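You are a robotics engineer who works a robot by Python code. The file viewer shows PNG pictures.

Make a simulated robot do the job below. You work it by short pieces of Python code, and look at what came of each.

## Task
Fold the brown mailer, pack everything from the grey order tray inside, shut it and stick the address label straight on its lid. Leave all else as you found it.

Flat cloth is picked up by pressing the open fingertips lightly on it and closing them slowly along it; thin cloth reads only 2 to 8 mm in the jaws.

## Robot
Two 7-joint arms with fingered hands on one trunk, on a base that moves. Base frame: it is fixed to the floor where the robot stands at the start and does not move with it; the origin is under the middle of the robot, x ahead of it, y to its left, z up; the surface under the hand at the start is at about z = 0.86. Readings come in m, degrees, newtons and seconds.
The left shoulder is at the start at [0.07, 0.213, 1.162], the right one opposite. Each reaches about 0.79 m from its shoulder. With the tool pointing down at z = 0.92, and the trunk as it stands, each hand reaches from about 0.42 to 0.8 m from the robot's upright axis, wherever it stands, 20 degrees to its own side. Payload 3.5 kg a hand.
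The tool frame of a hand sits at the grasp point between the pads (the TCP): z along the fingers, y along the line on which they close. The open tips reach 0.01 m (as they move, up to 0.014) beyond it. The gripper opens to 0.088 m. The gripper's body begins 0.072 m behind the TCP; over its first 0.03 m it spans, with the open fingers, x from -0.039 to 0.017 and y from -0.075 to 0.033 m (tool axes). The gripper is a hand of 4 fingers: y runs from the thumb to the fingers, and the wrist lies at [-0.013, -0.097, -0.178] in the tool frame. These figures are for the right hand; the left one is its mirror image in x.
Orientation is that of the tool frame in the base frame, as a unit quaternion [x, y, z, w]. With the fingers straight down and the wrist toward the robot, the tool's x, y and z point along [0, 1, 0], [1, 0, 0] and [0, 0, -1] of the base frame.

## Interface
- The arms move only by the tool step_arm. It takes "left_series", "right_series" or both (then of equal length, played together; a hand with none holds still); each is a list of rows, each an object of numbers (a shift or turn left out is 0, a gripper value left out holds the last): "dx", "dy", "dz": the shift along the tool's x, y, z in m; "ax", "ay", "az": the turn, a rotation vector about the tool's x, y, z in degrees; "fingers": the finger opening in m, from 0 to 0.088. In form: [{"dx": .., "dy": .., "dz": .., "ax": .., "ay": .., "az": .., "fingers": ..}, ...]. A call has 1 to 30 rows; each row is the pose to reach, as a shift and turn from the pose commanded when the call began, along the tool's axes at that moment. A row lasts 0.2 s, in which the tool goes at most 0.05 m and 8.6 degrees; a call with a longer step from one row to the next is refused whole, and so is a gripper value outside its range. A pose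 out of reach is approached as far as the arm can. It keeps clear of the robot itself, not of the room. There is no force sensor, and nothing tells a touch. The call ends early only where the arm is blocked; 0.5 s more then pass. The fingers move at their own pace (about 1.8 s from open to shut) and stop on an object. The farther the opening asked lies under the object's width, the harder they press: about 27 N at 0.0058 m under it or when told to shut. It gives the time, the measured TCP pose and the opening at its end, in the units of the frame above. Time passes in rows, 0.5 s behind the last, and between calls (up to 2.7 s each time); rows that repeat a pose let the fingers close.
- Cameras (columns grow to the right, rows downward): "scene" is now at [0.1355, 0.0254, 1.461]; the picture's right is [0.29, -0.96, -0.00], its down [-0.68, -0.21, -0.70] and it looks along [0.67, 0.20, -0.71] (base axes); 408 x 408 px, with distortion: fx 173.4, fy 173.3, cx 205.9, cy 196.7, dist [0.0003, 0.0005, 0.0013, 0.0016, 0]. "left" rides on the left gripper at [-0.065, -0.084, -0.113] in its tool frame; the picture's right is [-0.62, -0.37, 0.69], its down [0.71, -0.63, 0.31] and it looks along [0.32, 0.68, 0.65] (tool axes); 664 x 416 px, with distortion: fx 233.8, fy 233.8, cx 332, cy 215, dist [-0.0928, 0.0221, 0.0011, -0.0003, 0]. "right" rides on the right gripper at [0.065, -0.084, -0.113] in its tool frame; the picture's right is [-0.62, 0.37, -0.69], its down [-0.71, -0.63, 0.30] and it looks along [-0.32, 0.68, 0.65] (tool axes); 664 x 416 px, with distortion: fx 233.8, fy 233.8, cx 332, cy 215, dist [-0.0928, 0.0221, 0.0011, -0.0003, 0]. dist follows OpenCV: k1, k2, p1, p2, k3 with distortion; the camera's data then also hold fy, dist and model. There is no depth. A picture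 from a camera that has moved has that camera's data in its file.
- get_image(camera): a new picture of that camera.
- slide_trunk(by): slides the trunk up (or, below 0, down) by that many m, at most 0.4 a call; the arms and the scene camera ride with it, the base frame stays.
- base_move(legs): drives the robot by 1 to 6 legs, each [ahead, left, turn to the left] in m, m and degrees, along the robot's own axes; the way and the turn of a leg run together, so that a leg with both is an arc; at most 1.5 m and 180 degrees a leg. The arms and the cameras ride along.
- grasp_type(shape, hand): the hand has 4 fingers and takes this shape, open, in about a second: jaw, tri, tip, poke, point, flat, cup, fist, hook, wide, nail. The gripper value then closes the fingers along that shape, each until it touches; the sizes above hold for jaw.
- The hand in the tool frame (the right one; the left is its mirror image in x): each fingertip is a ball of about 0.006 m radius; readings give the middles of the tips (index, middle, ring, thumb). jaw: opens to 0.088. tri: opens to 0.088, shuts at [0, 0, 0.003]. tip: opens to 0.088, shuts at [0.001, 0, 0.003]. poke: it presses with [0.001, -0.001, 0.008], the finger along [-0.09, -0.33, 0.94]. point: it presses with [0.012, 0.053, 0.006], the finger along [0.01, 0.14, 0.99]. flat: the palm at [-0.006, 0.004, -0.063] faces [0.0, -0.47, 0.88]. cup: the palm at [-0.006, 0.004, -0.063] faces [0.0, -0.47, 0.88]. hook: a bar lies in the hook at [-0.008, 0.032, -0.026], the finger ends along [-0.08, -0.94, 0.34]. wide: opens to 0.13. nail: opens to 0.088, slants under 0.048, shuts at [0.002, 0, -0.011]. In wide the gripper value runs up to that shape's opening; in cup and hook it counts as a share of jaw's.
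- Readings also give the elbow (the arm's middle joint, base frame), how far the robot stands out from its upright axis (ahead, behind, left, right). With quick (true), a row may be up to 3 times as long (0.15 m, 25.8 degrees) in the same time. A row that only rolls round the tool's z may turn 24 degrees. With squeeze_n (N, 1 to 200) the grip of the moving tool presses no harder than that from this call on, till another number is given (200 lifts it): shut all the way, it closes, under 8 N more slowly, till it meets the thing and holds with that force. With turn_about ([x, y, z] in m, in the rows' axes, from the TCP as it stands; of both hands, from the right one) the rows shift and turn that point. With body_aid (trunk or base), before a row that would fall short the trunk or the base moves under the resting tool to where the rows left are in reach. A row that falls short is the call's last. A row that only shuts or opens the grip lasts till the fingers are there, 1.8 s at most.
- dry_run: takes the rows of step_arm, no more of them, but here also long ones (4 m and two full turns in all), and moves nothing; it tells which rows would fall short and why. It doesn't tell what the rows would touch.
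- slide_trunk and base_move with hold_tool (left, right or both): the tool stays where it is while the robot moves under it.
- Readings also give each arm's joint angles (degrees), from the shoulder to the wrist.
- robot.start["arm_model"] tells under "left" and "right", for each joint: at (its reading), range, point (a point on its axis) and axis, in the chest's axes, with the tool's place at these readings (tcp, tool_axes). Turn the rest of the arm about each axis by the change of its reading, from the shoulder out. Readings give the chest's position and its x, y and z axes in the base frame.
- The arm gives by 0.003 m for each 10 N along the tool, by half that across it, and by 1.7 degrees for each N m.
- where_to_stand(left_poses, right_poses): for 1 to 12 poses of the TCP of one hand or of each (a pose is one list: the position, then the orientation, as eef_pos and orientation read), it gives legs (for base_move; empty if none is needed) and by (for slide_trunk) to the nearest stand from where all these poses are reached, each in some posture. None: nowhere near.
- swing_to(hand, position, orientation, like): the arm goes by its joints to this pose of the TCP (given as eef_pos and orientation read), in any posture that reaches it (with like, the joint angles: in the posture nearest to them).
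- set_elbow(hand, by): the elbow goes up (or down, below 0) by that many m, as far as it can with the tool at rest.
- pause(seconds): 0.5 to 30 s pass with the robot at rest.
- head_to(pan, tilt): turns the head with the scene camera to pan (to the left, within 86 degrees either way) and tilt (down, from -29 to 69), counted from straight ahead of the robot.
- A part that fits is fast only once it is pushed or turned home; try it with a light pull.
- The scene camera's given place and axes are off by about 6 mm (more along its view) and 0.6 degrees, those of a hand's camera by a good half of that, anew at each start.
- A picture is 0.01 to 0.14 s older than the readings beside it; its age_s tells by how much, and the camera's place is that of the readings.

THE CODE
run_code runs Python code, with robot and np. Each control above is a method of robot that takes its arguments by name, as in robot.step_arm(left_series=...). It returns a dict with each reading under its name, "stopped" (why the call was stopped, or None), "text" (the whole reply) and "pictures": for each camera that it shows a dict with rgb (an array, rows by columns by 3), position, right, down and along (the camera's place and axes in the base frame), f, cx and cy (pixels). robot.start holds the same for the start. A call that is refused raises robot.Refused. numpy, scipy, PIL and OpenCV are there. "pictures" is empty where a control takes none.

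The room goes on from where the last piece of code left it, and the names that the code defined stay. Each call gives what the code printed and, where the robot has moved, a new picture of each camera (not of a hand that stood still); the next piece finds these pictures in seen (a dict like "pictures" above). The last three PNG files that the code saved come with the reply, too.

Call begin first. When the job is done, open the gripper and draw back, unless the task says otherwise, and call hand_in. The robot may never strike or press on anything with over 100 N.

Request:
begin()

```text
The code runs in /workdir/runs/start0.
clock: 0.0
left_eef_pos: [0.4354, 0.3548, 1.0997]
left_orientation: [0.707, 0.708, 0.0, 0.0]
left_gripper_width: 0.0875
left_shape: jaw
left_fingertips: [[-0.0052, 0.0486, 0.0022], [0.0087, 0.0499, 0.0038], [0.0229, 0.0498, -0.0006], [0.0002, -0.0493, 0.0007]]
left_joint angles: [159.4, -9.2, -52.7, 122.3, -47.8, -12.0, -16.9]
left_elbow: [0.1888, 0.1879, 1.4338]
right_eef_pos: [0.5338, -0.0914, 1.1109]
right_orientation: [0.707, 0.707, -0.001, 0.0]
right_gripper_width: 0.0877
right_shape: jaw
right_fingertips: [[0.0052, 0.0493, 0.0016], [-0.0098, 0.0504, 0.0028], [-0.0228, 0.0507, -0.0012], [-0.0001, -0.0504, 0.0014]]
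right_joint angles: [146.9, 15.9, 49.8, 102.8, 52.6, -11.4, -6.1]
right_elbow: [0.2446, -0.2719, 1.3928]
trunk travel left (down, up): [-0.725, 0.115]
robot x, y, heading: [0.0026, 0.0014, 0.2]
stands out: [0.597, 0.265, 0.412, 0.34]
chest position: [0.0037, 0.0014, 1.1615]
chest axes: [[1.0, 0.0, -0.0027], [0.0, 1.0, -0.0004], [0.0027, 0.0004, 1.0]]
head pan, tilt: [16.9, 45.3]
at 0 s; pictures: scene, right, left
```

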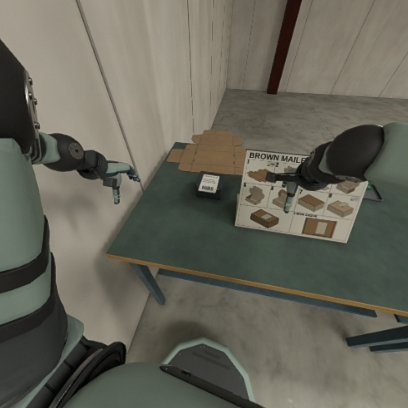

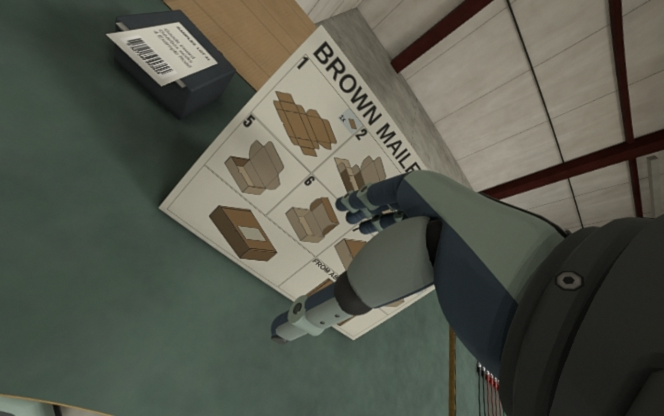

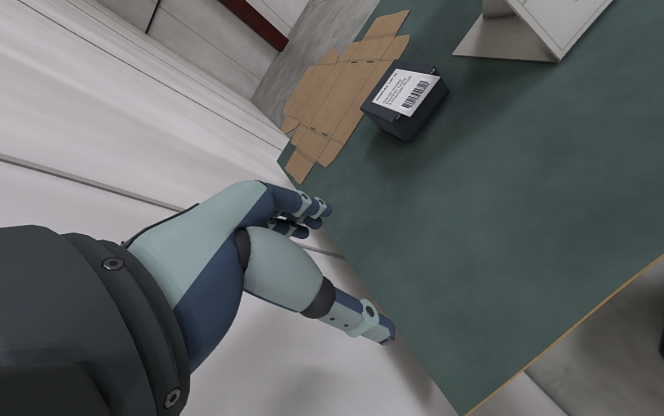

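```python
import numpy as np, cv2, os, json
from PIL import Image
print(os.getcwd())
s=robot.start
for k,v in s.items():
    if k not in('pictures',): print(k, str(v)[:1500])
for k,p in s['pictures'].items():
    print(k,{a:(b if a!='rgb' else b.shape) for a,b in p.items()})
def save(img,name,scale=1,crop=None):
    im=Image.fromarray(np.asarray(img).astype(np.uint8))
    if crop: im=im.crop(crop)
    if scale!=1: im=im.resize((int(im.width*scale),int(im.height*scale)),Image.LANCZOS)
    im.save(name)
save(s['pictures']['scene']['rgb'],'a.png',4,(120,100,408,300))
save(s['pictures']['right']['rgb'],'b.png',3,(140,10,480,350))
```

```text
/workdir/runs/start0
stopped None
text clock: 0.0
left_eef_pos: [0.4354, 0.3548, 1.0997]
left_orientation: [0.707, 0.708, 0.0, 0.0]
left_gripper_width: 0.0875
left_shape: jaw
left_fingertips: [[-0.0052, 0.0486, 0.0022], [0.0087, 0.0499, 0.0038], [0.0229, 0.0498, -0.0006], [0.0002, -0.0493, 0.0007]]
left_joint angles: [159.4, -9.2, -52.7, 122.3, -47.8, -12.0, -16.9]
left_elbow: [0.1888, 0.1879, 1.4338]
right_eef_pos: [0.5338, -0.0914, 1.1109]
right_orientation: [0.707, 0.707, -0.001, 0.0]
right_gripper_width: 0.0877
right_shape: jaw
right_fingertips: [[0.0052, 0.0493, 0.0016], [-0.0098, 0.0504, 0.0028], [-0.0228, 0.0507, -0.0012], [-0.0001, -0.0504, 0.0014]]
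right_joint angles: [146.9, 15.9, 49.8, 102.8, 52.6, -11.4, -6.1]
right_elbow: [0.2446, -0.2719, 1.3928]
trunk travel left (down, up): [-0.725, 0.115]
robot x, y, heading: [0.0026, 0.0014, 0.2]
stands out: [0.597, 0.265, 0.412, 0.34]
chest position: [0.0037, 0.0014, 1.1615]
chest axes: [[1.0, 0.0, -0.0027], [0.0, 1.0, -0.0004], [0.0027, 0.0004, 1.0]]
head pan, tilt: [16.9, 45.3]
clock 0.0
left_eef_pos [0.4354, 0.3548, 1.0997]
left_orientation [0.707, 0.708, 0.0, 0.0]
left_gripper_width 0.0875
left_shape jaw
left_fingertips [[-0.0052, 0.0486, 0.0022], [0.0087, 0.0499, 0.0038], [0.0229, 0.0498, -0.0006], [0.0002, -0.0493, 0.0007]]
left_joint angles [159.4, -9.2, -52.7, 122.3, -47.8, -12.0, -16.9]
left_elbow [0.1888, 0.1879, 1.4338]
right_eef_pos [0.5338, -0.0914, 1.1109]
right_orientation [0.707, 0.707, -0.001, 0.0]
right_gripper_width 0.0877
right_shape jaw
right_fingertips [[0.0052, 0.0493, 0.0016], [-0.0098, 0.0504, 0.0028], [-0.0228, 0.0507, -0.0012], [-0.0001, -0.0504, 0.0014]]
right_joint angles [146.9, 15.9, 49.8, 102.8, 52.6, -11.4, -6.1]
right_elbow [0.2446, -0.2719, 1.3928]
trunk travel left (down, up) [-0.725, 0.115]
robot x, y, heading [0.0026, 0.0014, 0.2]
stands out [0.597, 0.265, 0.412, 0.34]
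chest position [0.0037, 0.0014, 1.1615]
chest axes [[1.0, 0.0, -0.0027], [0.0, 1.0, -0.0004], [0.0027, 0.0004, 1.0]]
head pan, tilt [16.9, 45.3]
arm_model {'left': {'at': [159.37, -9.24, -52.72, 122.31, -47.82, -12.01, -16.88], 'range': [[-66.0, 170.0], [-23.0, 147.0], [-147.0, 147.0], [2.0, 144.0], [-84.0, 84.0], [-115.0, 115.0], [-172.0, 172.0]], 'point': [[0.0668, 0.1449, 0.0004], [0.0668, 0.2124, 0.0004], [0.0974, 0.1981, 0.0823], [0.1864, 0.1876, 0.2706], [0.2781, 0.362, 0.1651], [0.3323, 0.3663, 0.1175], [0.3656, 0.3664, 0.0737]], 'axis': [[0.0, -1.0, -0.0004], [-0.9368, -0.0001, 0.3498], [-0.3452, 0.161, -0.9246], [-0.7114, 0.5977, 0.3697], [0.619, 0.2837, 0.7323], [0.2311, -0.957, 0.1754], [-0.6054, -0.0003, 0.7959]], 'slides': [False, False, False, False, False, False, False], 'tcp': [0.43, 0.3538, -0.0599], 'tool_axes': [[0.0001, 1.0, 0.0004], [1.0, -0.0001, 0.0045], [0.0045, 0.0004, -1.0]]}, 'right': {'at': [146.87, 15.95, 49.79, 102.84, 52.59, -11.41, -6.13], 'range': [[-66.0, 170.0], [-23.0, 147.0], [-147.0, 147.0], [2.0, 144.0], [-84.0, 84.0], [-115.0, 115.0], [-172.0, 172.0]], 'point': [[0.0668, -0.1459, 0.0003], [0.0668, -0.2134, 0.0003], [0.1132, -0.2377, 0.0717], [0.2402, -0.2733, 0.2332], [0.3751, -0.1041, 0.1773], [0.4293, -0.1056, 0.1294], [0.4626, -0.1056, 0.0857]], 'axis': [[0.0, -1.0, -0.0004], [0.8389, 0.0002, -0.5443], [0.5234, -0.2751, 0.8065], [-0.5441, 0.6205, 0.5648], [-0.656, 0.105, -0.7474], [-0.0849, -0.9943, -0.0652], [0.6054, 0.0004, -0.7959]], 'slides': [False, False, False, False, False, False, False], 'tcp': [0.527, -0.0929, -0.0479], 'tool_axes': [[-0.0001, 1.0, 0.0005], [1.0, 0.0001, 0.00
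scene {'position': array([0.1355, 0.0254, 1.461 ]), 'right': array([ 2.901e-01, -9.570e-01, -4.000e-04]), 'down': array([-0.6825, -0.2066, -0.7011]), 'along': array([ 0.6709,  0.2036, -0.7131]), 'f': 173.4, 'cx': 205.9, 'cy': 196.7, 'fy': 173.3, 'dist': array([0.0003, 0.0005, 0.0013, 0.0016, 0.    ]), 'model': 'radial', 'age_s': 0.064, 'rgb': (408, 408, 3)}
right {'position': array([ 0.4495, -0.0272,  1.2231]), 'right': array([ 0.3685, -0.6198,  0.6928]), 'down': array([-0.6305, -0.7143, -0.3037]), 'along': array([ 0.6831, -0.3248, -0.6541]), 'f': 233.8, 'cx': 332.0, 'cy': 215.0, 'fy': 233.8, 'dist': array([-0.0928,  0.0221,  0.0011, -0.0003,  0.    ]), 'model': 'radial', 'age_s': 0.069, 'rgb': (416, 664, 3)}
left {'position': array([0.3531, 0.2898, 1.2115]), 'right': array([-0.3694, -0.6191, -0.6931]), 'down': array([-0.6301,  0.715 , -0.3029]), 'along': array([ 0.683 ,  0.3248, -0.6542]), 'f': 233.8, 'cx': 332.0, 'cy': 215.0, 'fy': 233.8, 'dist': array([-0.0928,  0.0221,  0.0011, -0.0003,  0.    ]), 'model': 'radial', 'age_s': 0.093, 'rgb': (416, 664, 3)}
at 0 s; pictures: a.png, b.png
```

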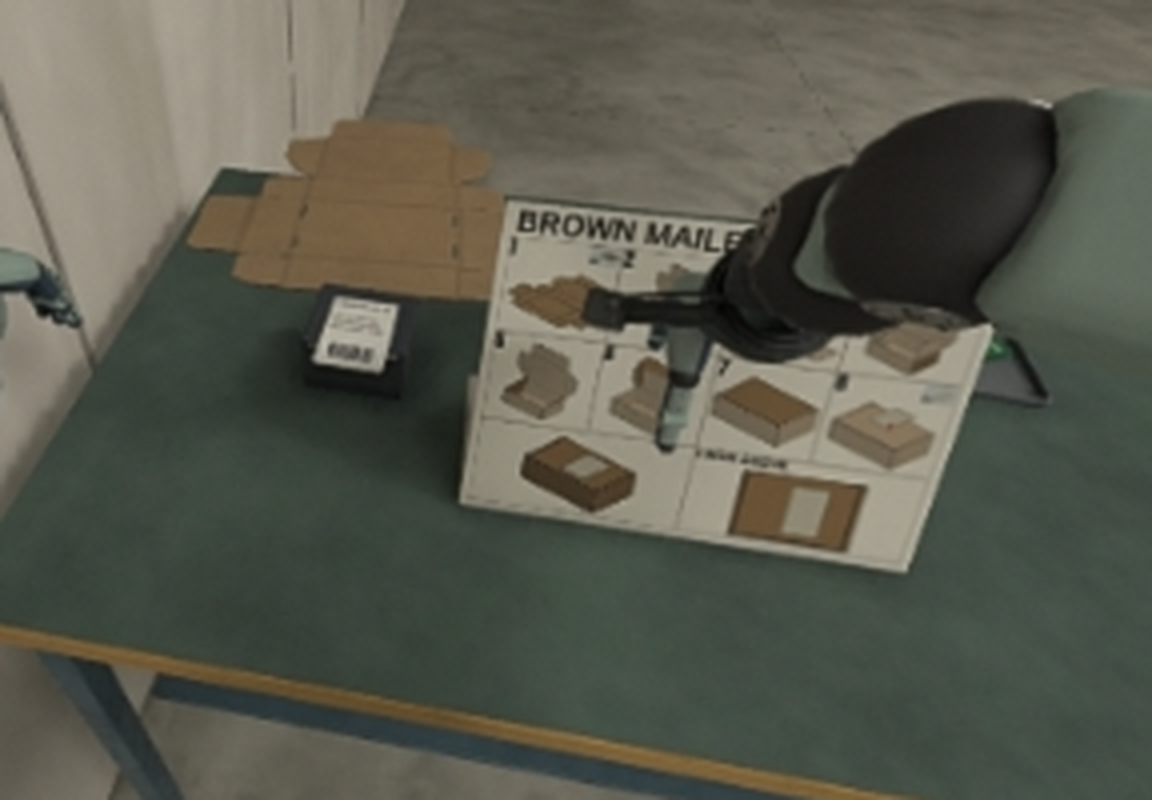

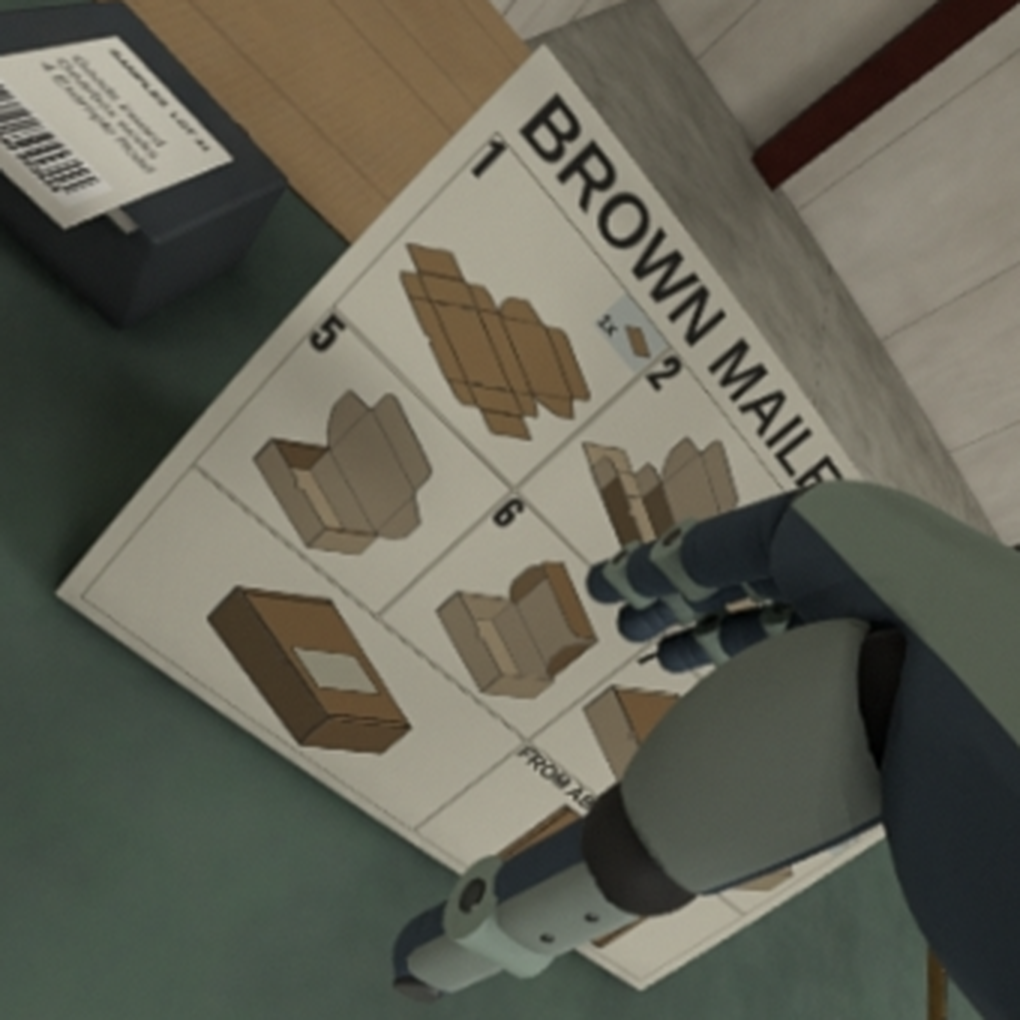

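```python
import time
from scipy.spatial.transform import Rotation as Rot, Slerp
np.set_printoptions(precision=4,suppress=True,linewidth=160)
ST=dict(robot.start)
def upd(r):
    for k,v in r.items():
        if k not in ('pictures',): ST[k]=v
    return r
def pose(h):
    return np.array(ST[h+'_eef_pos'],float), Rot.from_quat(ST[h+'_orientation'])
def Kd(p):
    return np.array([[p['f'],0,p['cx']],[0,p.get('fy',p['f']),p['cy']],[0,0,1.]]), np.array(p.get('dist',[0]*5),float)
def camR(p): 
    M=np.stack([p['right'],p['down'],p['along']],1); u,_,vt=np.linalg.svd(M); return u@vt
def ray(p,uv):
    K,d=Kd(p); n=cv2.undistortPointsIter(np.array(uv,float).reshape(-1,1,2),K,d,None,None,(cv2.TERM_CRITERIA_COUNT|cv2.TERM_CRITERIA_EPS,50,1e-9)).reshape(-1,2)
    v=np.c_[n,np.ones(len(n))]@camR(p).T
    return v/np.linalg.norm(v,axis=1,keepdims=True)
def onz(p,uv,z):
    v=ray(p,uv); o=np.array(p['position']); t=(z-o[2])/v[:,2]
    return o+v*t[:,None]
def proj(p,P):
    K,d=Kd(p); P=np.array(P,float).reshape(-1,3); c=(P-p['position'])@camR(p)
    uv,_=cv2.projectPoints(c,np.zeros(3),np.zeros(3),K,d); uv=uv.reshape(-1,2); uv[c[:,2]<=0.01]=np.nan
    return uv
def tri(obs):
    A=np.zeros((3,3));b=np.zeros(3);L=[]
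    for p,uv in obs:
        v=ray(p,[uv])[0]; M=np.eye(3)-np.outer(v,v); A+=M;b+=M@p['position'];L.append((M,np.array(p['position'])))
    X=np.linalg.solve(A,b)
    return X,[round(float(np.linalg.norm(M@(X-o))),4) for M,o in L]
def grab(c):
    r=robot.get_image(camera=c); upd(r); return r['pictures'][c]
pics=[]
for pan,tilt in [(-60,35),(-15,40),(60,30)]:
    r=upd(robot.head_to(pan=pan,tilt=tilt)); p=grab('scene'); pics.append(p)
save(np.hstack([p['rgb'] for p in pics]),'a.png',1.5)
p=robot.start['pictures']['scene']
print(onz(p,[(107,255),(176,142),(408,316),(236,226),(346,243),(168,160),(205,130),(232,131)],0.86))
print(r['text'])
```

```text
[[ 0.3102  0.457   0.86  ]
 [ 1.1588  0.5568  0.86  ]
 [ 0.4085 -0.5001  0.86  ]
 [ 0.5735  0.0275  0.86  ]
 [ 0.6187 -0.3892  0.86  ]
 [ 0.9366  0.5122  0.86  ]
 [ 1.4008  0.4169  0.86  ]
 [ 1.4441  0.2111  0.86  ]]
clock: 5.3
left_eef_pos: [0.4357, 0.3551, 1.0999]
left_orientation: [0.707, 0.708, -0.001, 0.0]
left_gripper_width: 0.0875
left_shape: jaw
left_fingertips: [[-0.0052, 0.0486, 0.0022], [0.0087, 0.0499, 0.0038], [0.0229, 0.0498, -0.0006], [0.0002, -0.0493, 0.0007]]
left_joint angles: [159.3, -9.2, -52.7, 122.2, -47.8, -12.1, -16.8]
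left_elbow: [0.1888, 0.1879, 1.4338]
right_eef_pos: [0.5341, -0.0912, 1.1112]
right_orientation: [0.707, 0.707, -0.001, 0.0]
right_gripper_width: 0.0877
right_shape: jaw
right_fingertips: [[0.0052, 0.0493, 0.0016], [-0.0098, 0.0504, 0.0028], [-0.0228, 0.0507, -0.0012], [-0.0001, -0.0504, 0.0014]]
right_joint angles: [146.8, 15.9, 49.8, 102.6, 52.6, -11.6, -6.2]
right_elbow: [0.2451, -0.27, 1.3914]
trunk travel left (down, up): [-0.725, 0.115]
robot x, y, heading: [0.0026, 0.0014, 0.2]
stands out: [0.597, 0.265, 0.412, 0.339]
chest position: [0.0037, 0.0014, 1.1615]
chest axes: [[1.0, 0.0, -0.0027], [0.0, 1.0, -0.0005], [0.0027, 0.0005, 1.0]]
head pan, tilt: [60.0, 29.9]
at 5 s; pictures: scene, a.png
```

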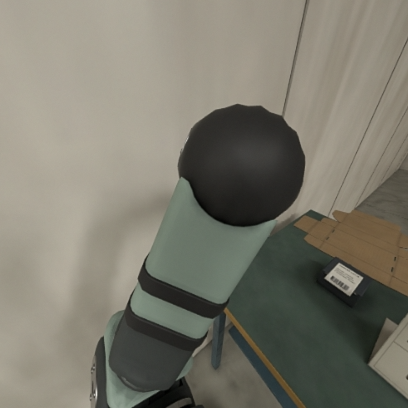

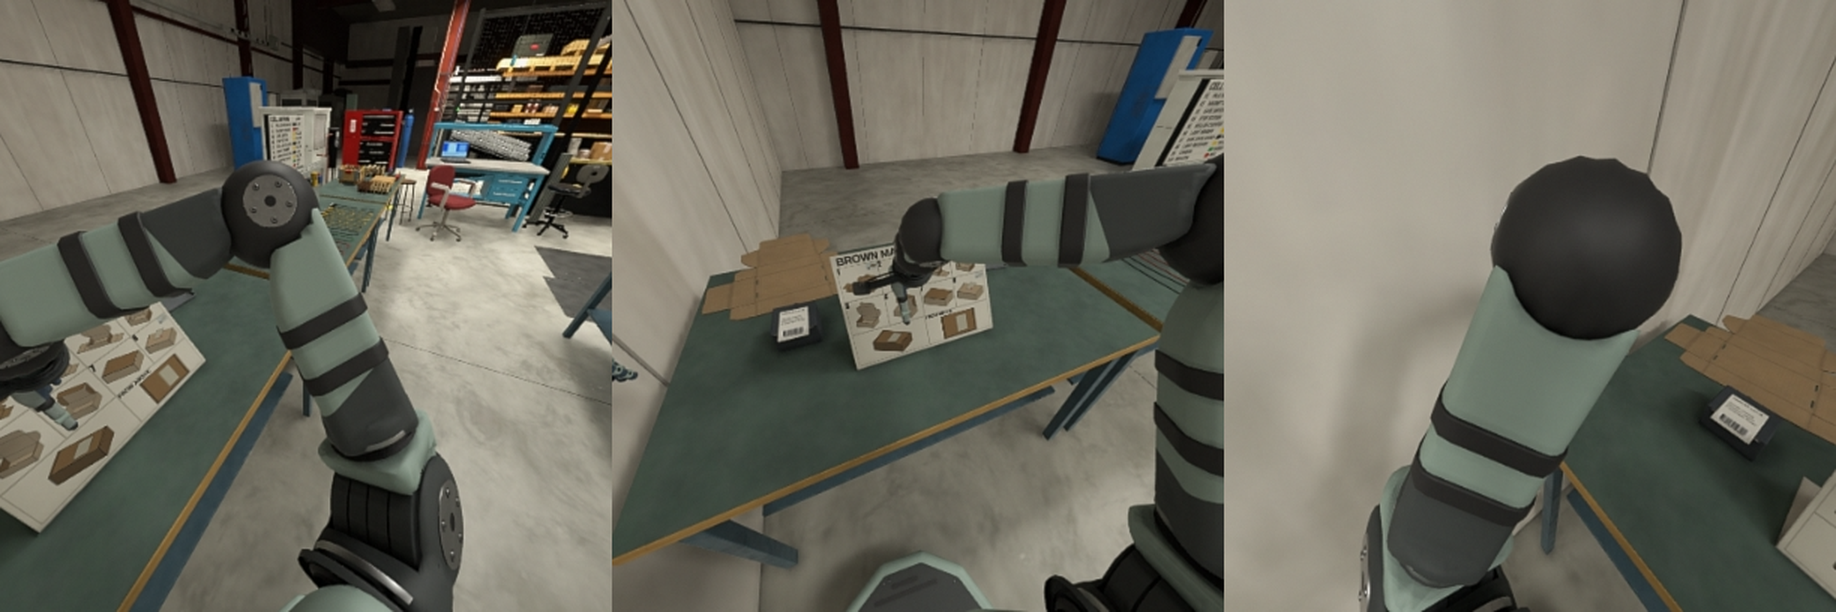

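```python
P0=robot.start['pictures']
save(P0['left']['rgb'],'a.png',4,(260,0,620,220))
sc,L,Rr=P0['scene'],P0['left'],P0['right']
print('card BL',tri([(sc,(235.3,225.7)),(Rr,(159,208)),(L,(558,62))]))
print('card TL',tri([(sc,(246.5,150)),(Rr,(321.5,25))]))
print('card BR',tri([(sc,(347,243)),(Rr,(353.5,339.5))]))
print('table FL',tri([(sc,(175.5,142)),(L,(277,161))]))
print('table NL',tri([(sc,(107,254.5)),(L,(463,416))]))
CMD={h:pose(h) for h in('left','right')}
GR={'left':0.088,'right':0.088}
def sync(h=None):
    for k in ([h] if h else ('left','right')): CMD[k]=pose(k)
def mkrows(h,poses,fing=None):
    p0,R0=CMD[h]; rows=[]
    for i,(p,R) in enumerate(poses):
        d=R0.inv().apply(np.array(p)-p0); a=(R0.inv()*R).as_rotvec(degrees=True)
        row=dict(dx=float(d[0]),dy=float(d[1]),dz=float(d[2]),ax=float(a[0]),ay=float(a[1]),az=float(a[2]))
        if fing is not None:
            f=fing[i] if hasattr(fing,'__len__') else fing
            if f is not None: row['fingers']=float(f)
        rows.append(row)
    return rows
def interp(a,b,step=0.04,ast=7.5,n=None):
    (p0,R0),(p1,R1)=a,b; p1=np.array(p1,float)
    rv=(R0.inv()*R1).as_rotvec()
    if n is None: n=int(max(1,np.ceil(np.linalg.norm(p1-p0)/step-1e-6),np.ceil(np.degrees(np.linalg.norm(rv))/ast-1e-6)))
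    return [(p0+(p1-p0)*i/n, R0*Rot.from_rotvec(rv*i/n)) for i in range(1,n+1)]
def err(h):
    p,R=pose(h); return p-CMD[h][0], np.degrees((CMD[h][1].inv()*R).magnitude())
def play(left=None,right=None,fl=None,fr=None,verbose=True,**kw):
    S={'left':left,'right':right}; F={'left':fl,'right':fr}
    n=max(len(x) for x in S.values() if x)
    for h in S:
        if S[h]:
            S[h]=list(S[h])+[S[h][-1]]*(n-len(S[h]))
            f=F[h]
            if f is not None:
                f=list(f) if hasattr(f,'__len__') else [f]*n
                F[h]=f+[f[-1]]*(n-len(f))
    for i in range(0,n,30):
        a={h+'_series':mkrows(h,S[h][i:i+30],None if F[h] is None else F[h][i:i+30]) for h in S if S[h]}
        r=upd(robot.step_arm(**a,**kw))
        for h in S:
            if S[h]:
                q=S[h][min(i+29,n-1)]; CMD[h]=(np.array(q[0],float),q[1])
        if r['stopped']:
            print('STOPPED:',r['stopped'])
            for h in S:
                if S[h]: print(h,'err',err(h)); sync(h)
            break
    if verbose:
        for h in S:
            if S[h]: e=err(h); print(h,'at',pose(h)[0],'err',e[0],round(e[1],1),'w',ST[h+'_gripper_width'],'t',ST['clock'])
    return r
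def mv(h,p=None,R=None,f=None,step=0.04,ast=7.5,d=None,**kw):
    p=CMD[h][0] if p is None else np.array(p,float)
    if d is not None: p=p+np.array(d)
    R=CMD[h][1] if R is None else R
    ps=interp(CMD[h],(p,R),step,ast)
    return play(**{h:ps,'f'+h[0]:f},**kw)
def dry(h,poses):
    r=robot.dry_run(**{h+'_series':mkrows(h,poses)}); return r['text']
DOWN=Rot.from_matrix(np.array([[0,1,0],[1,0,0],[0,0,-1.]]).T)
def Rz(a): return Rot.from_euler('z',a,degrees=True)
def Ry(a): return Rot.from_euler('y',a,degrees=True)
def Rx(a): return Rot.from_euler('x',a,degrees=True)
print(robot.start['arm_model']['right'])
```

```text
card BL (array([0.5796, 0.0296, 0.8534]), [0.0011, 0.0007, 0.0005])
card TL (array([0.7291, 0.0477, 1.1245]), [0.0007, 0.0007])
card BR (array([ 0.6291, -0.4011,  0.8537]), [0.0039, 0.0039])
table FL (array([1.1779, 0.5674, 0.8416]), [0.0071, 0.0071])
table NL (array([0.3159, 0.4567, 0.854 ]), [0.0056, 0.0056])
{'at': [146.87, 15.95, 49.79, 102.84, 52.59, -11.41, -6.13], 'range': [[-66.0, 170.0], [-23.0, 147.0], [-147.0, 147.0], [2.0, 144.0], [-84.0, 84.0], [-115.0, 115.0], [-172.0, 172.0]], 'point': [[0.0668, -0.1459, 0.0003], [0.0668, -0.2134, 0.0003], [0.1132, -0.2377, 0.0717], [0.2402, -0.2733, 0.2332], [0.3751, -0.1041, 0.1773], [0.4293, -0.1056, 0.1294], [0.4626, -0.1056, 0.0857]], 'axis': [[0.0, -1.0, -0.0004], [0.8389, 0.0002, -0.5443], [0.5234, -0.2751, 0.8065], [-0.5441, 0.6205, 0.5648], [-0.656, 0.105, -0.7474], [-0.0849, -0.9943, -0.0652], [0.6054, 0.0004, -0.7959]], 'slides': [False, False, False, False, False, False, False], 'tcp': [0.527, -0.0929, -0.0479], 'tool_axes': [[-0.0001, 1.0, 0.0005], [1.0, 0.0001, 0.0045], [0.0045, 0.0005, -1.0]]}
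at 5 s; pictures: a.png
```

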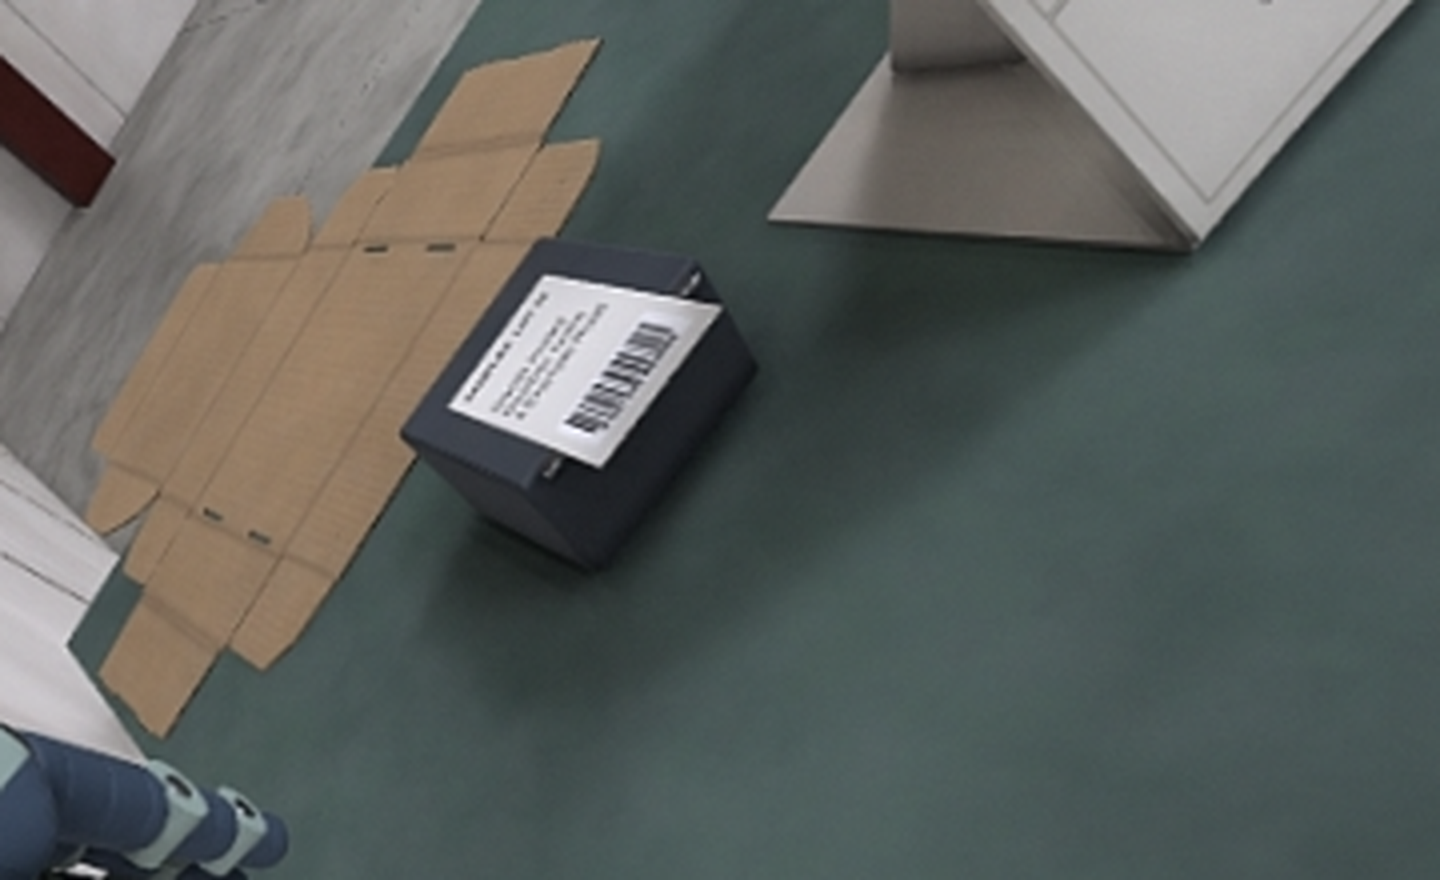

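```python
mv('right',[0.50,-0.36,1.10],DOWN)
upd(robot.head_to(pan=-12,tilt=40))
pr=grab('right'); ps=grab('scene')
save(pr['rgb'],'a.png',3,(60,0,460,330)); save(ps['rgb'],'b.png',5,(120,130,320,280))
```

```text
right at [ 0.498  -0.3607  1.1025] err [-0.002  -0.0007  0.0025] 0.1 w 0.0877 t 7.8
at 10 s; pictures: scene, right, a.png, b.png
```

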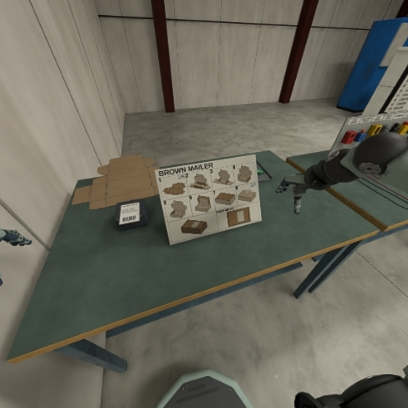

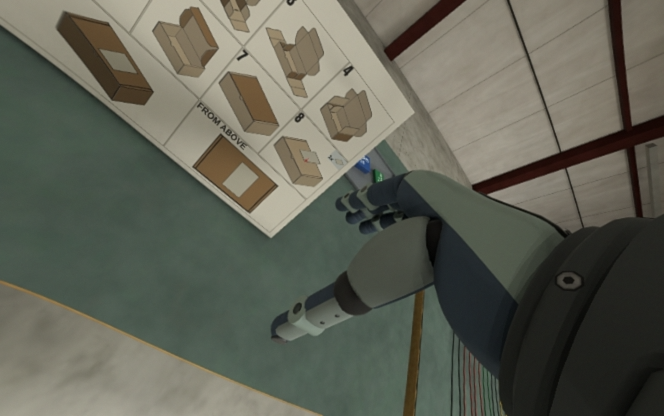

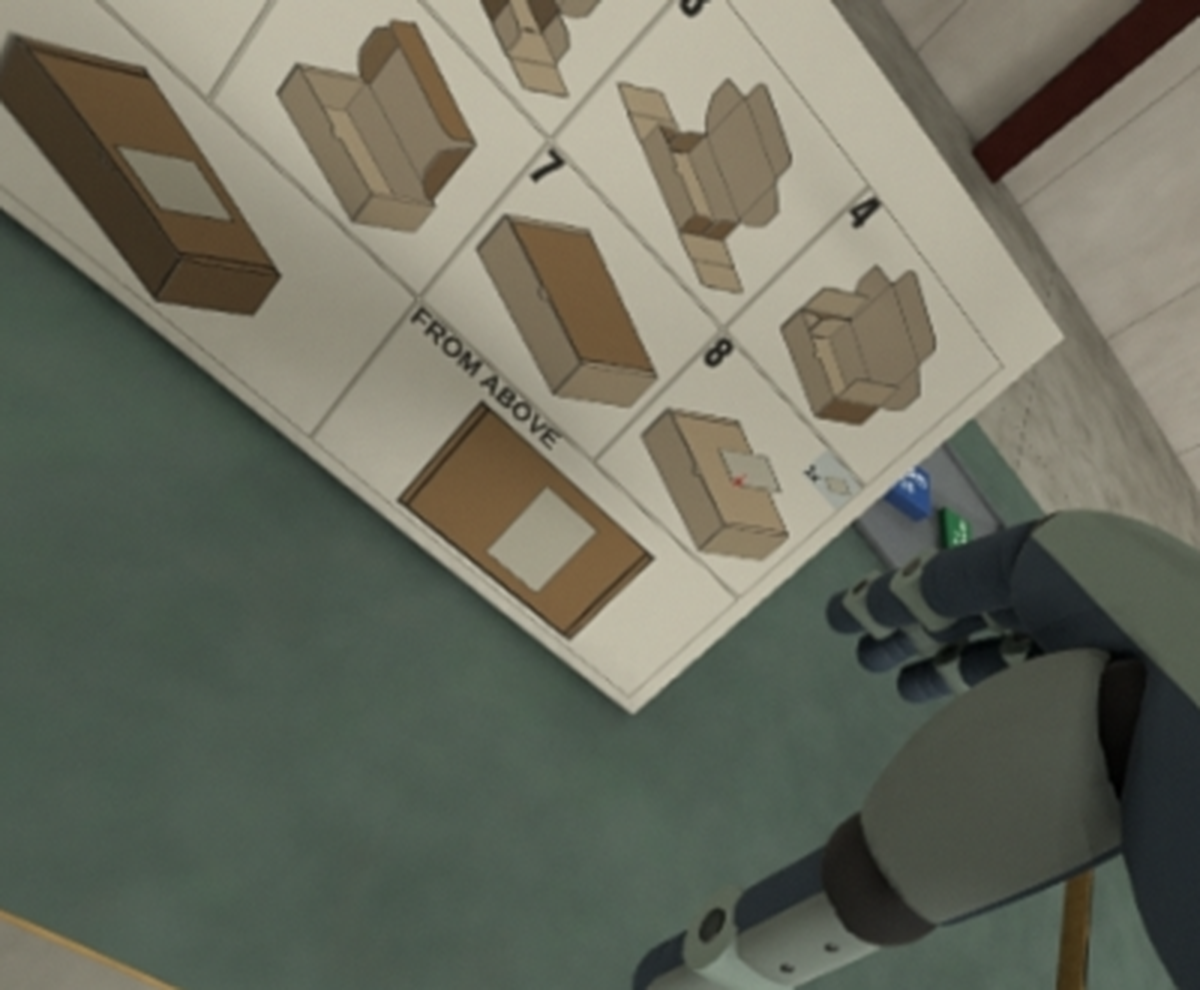

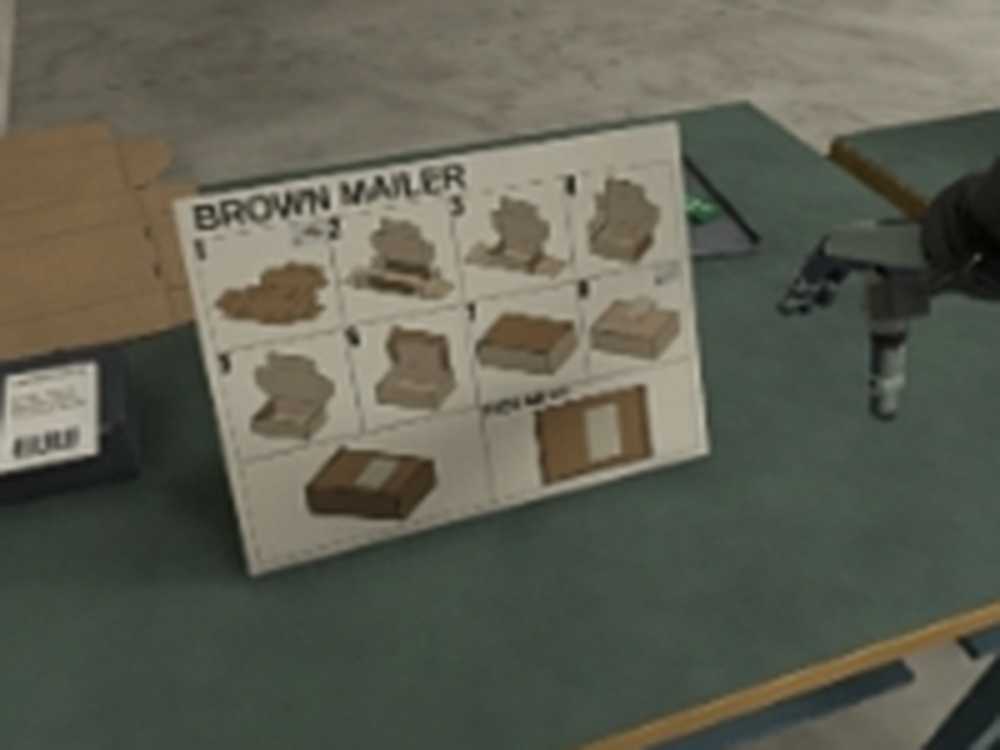

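```python
def rect(p,O,U,V,w,h,res):
    # plane O + a*U + b*V (a right, b down), size w,h m ; res px/m
    a,b=np.meshgrid((np.arange(int(w*res))+.5)/res,(np.arange(int(h*res))+.5)/res)
    P=np.array(O)+a[...,None]*np.array(U)+b[...,None]*np.array(V)
    uv=proj(p,P.reshape(-1,3)).reshape(a.shape+(2,)).astype(np.float32)
    uv=np.nan_to_num(uv,nan=-10)
    return cv2.remap(np.ascontiguousarray(p['rgb']),uv[...,0],uv[...,1],cv2.INTER_CUBIC)
BL=np.array([0.5796,0.0296,0.8534]);TL=np.array([0.7291,0.0477,1.1245]);BR=np.array([0.6291,-0.4011,0.8537])
U=(BR-BL)/np.linalg.norm(BR-BL);V=(BL-TL)/np.linalg.norm(BL-TL)
mv('right',[0.60,-0.22,1.09],DOWN)
p1=grab('right')
mv('right',[0.61,-0.36,1.09],DOWN)
p2=grab('right')
save(rect(p1,TL,U,V,0.44,0.31,3500),'a.png');save(rect(p2,TL,U,V,0.44,0.31,3500),'b.png')
```

```text
right at [ 0.5983 -0.2222  1.0904] err [-0.0017 -0.0022  0.0004] 0.1 w 0.0877 t 11.2
right at [ 0.6084 -0.3634  1.092 ] err [-0.0016 -0.0034  0.002 ] 0.1 w 0.0877 t 12.7
at 13 s; pictures: scene, right, a.png, b.png
```

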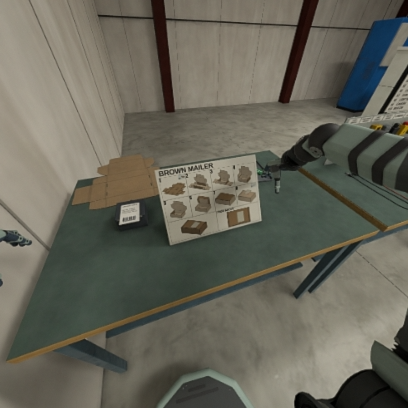

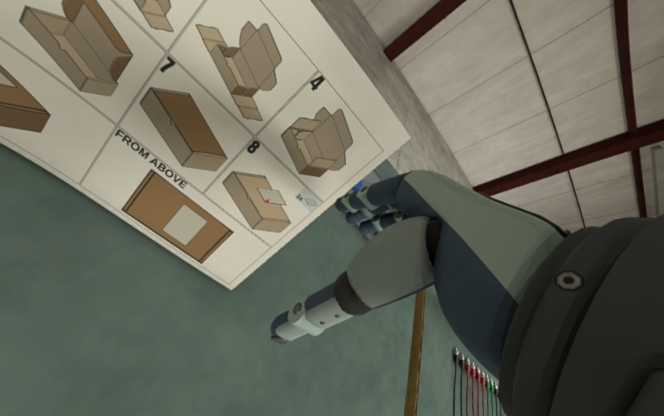

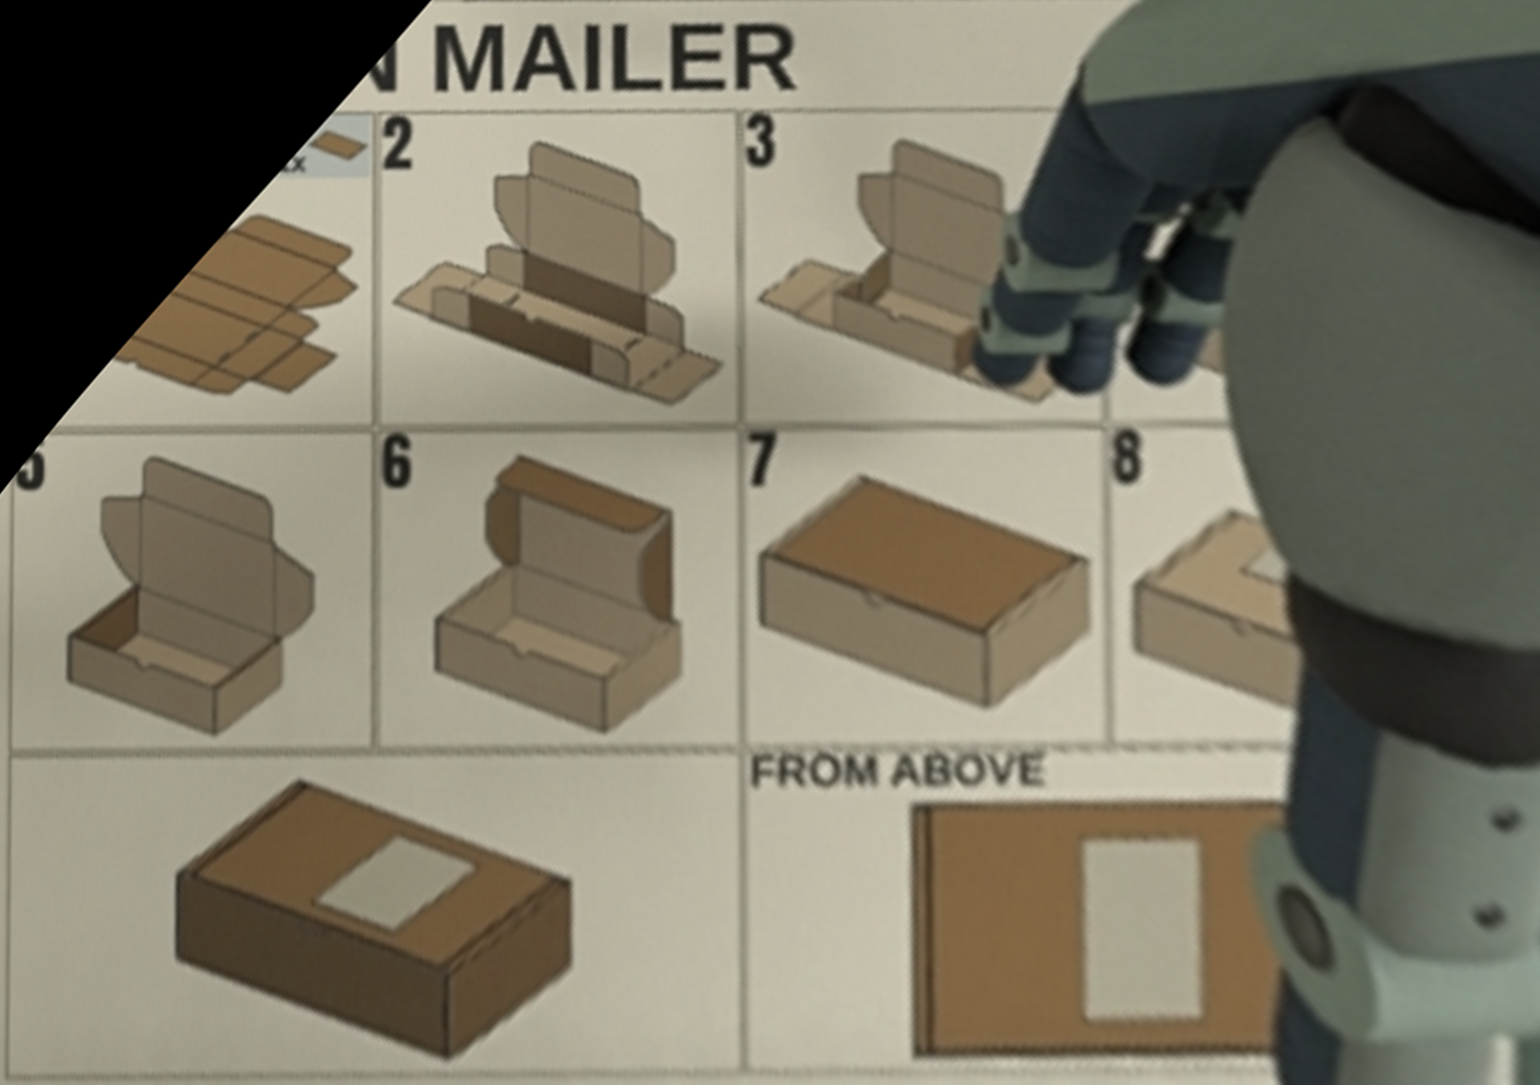

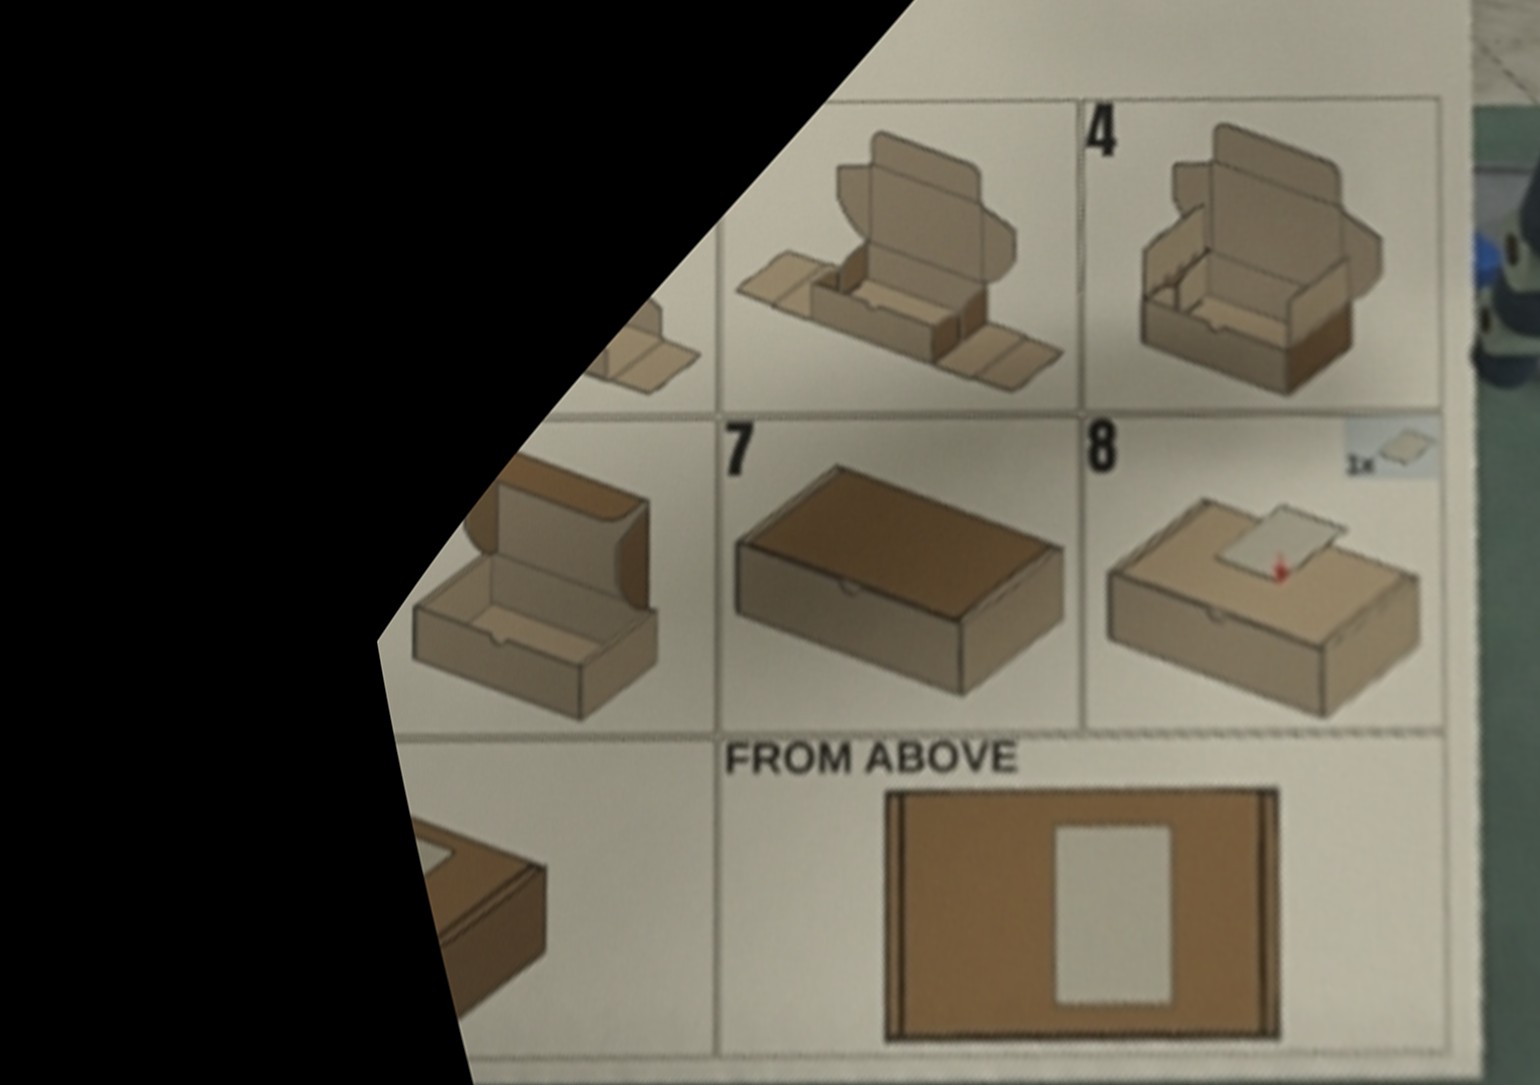

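```python
upd(robot.slide_trunk(by=0.11)); sync()
print(pose('left')[0],pose('right')[0],ST['trunk travel left (down, up)'])
play(left=interp(CMD['left'],([0.72,0.20,1.27],DOWN)),right=interp(CMD['right'],([0.66,-0.55,1.25],DOWN)))
pl=grab('left');pr=grab('right')
upd(robot.head_to(pan=0,tilt=45)); ps=grab('scene')
save(pl['rgb'],'a.png',2);save(pr['rgb'],'b.png',2)
V1=dict(l=pl,r=pr,s=ps)
```

```text
[0.4364 0.355  1.2086] [ 0.6094 -0.3615  1.1994] [-0.835, 0.005]
left at [0.5906 0.2689 1.245 ] err [-0.1294  0.0689 -0.025 ] 0.1 w 0.0875 t 17.0
right at [ 0.6505 -0.5156  1.2406] err [-0.0095  0.0344 -0.0094] 0.4 w 0.0877 t 17.0
at 18 s; pictures: scene, right, left, a.png, b.png
```

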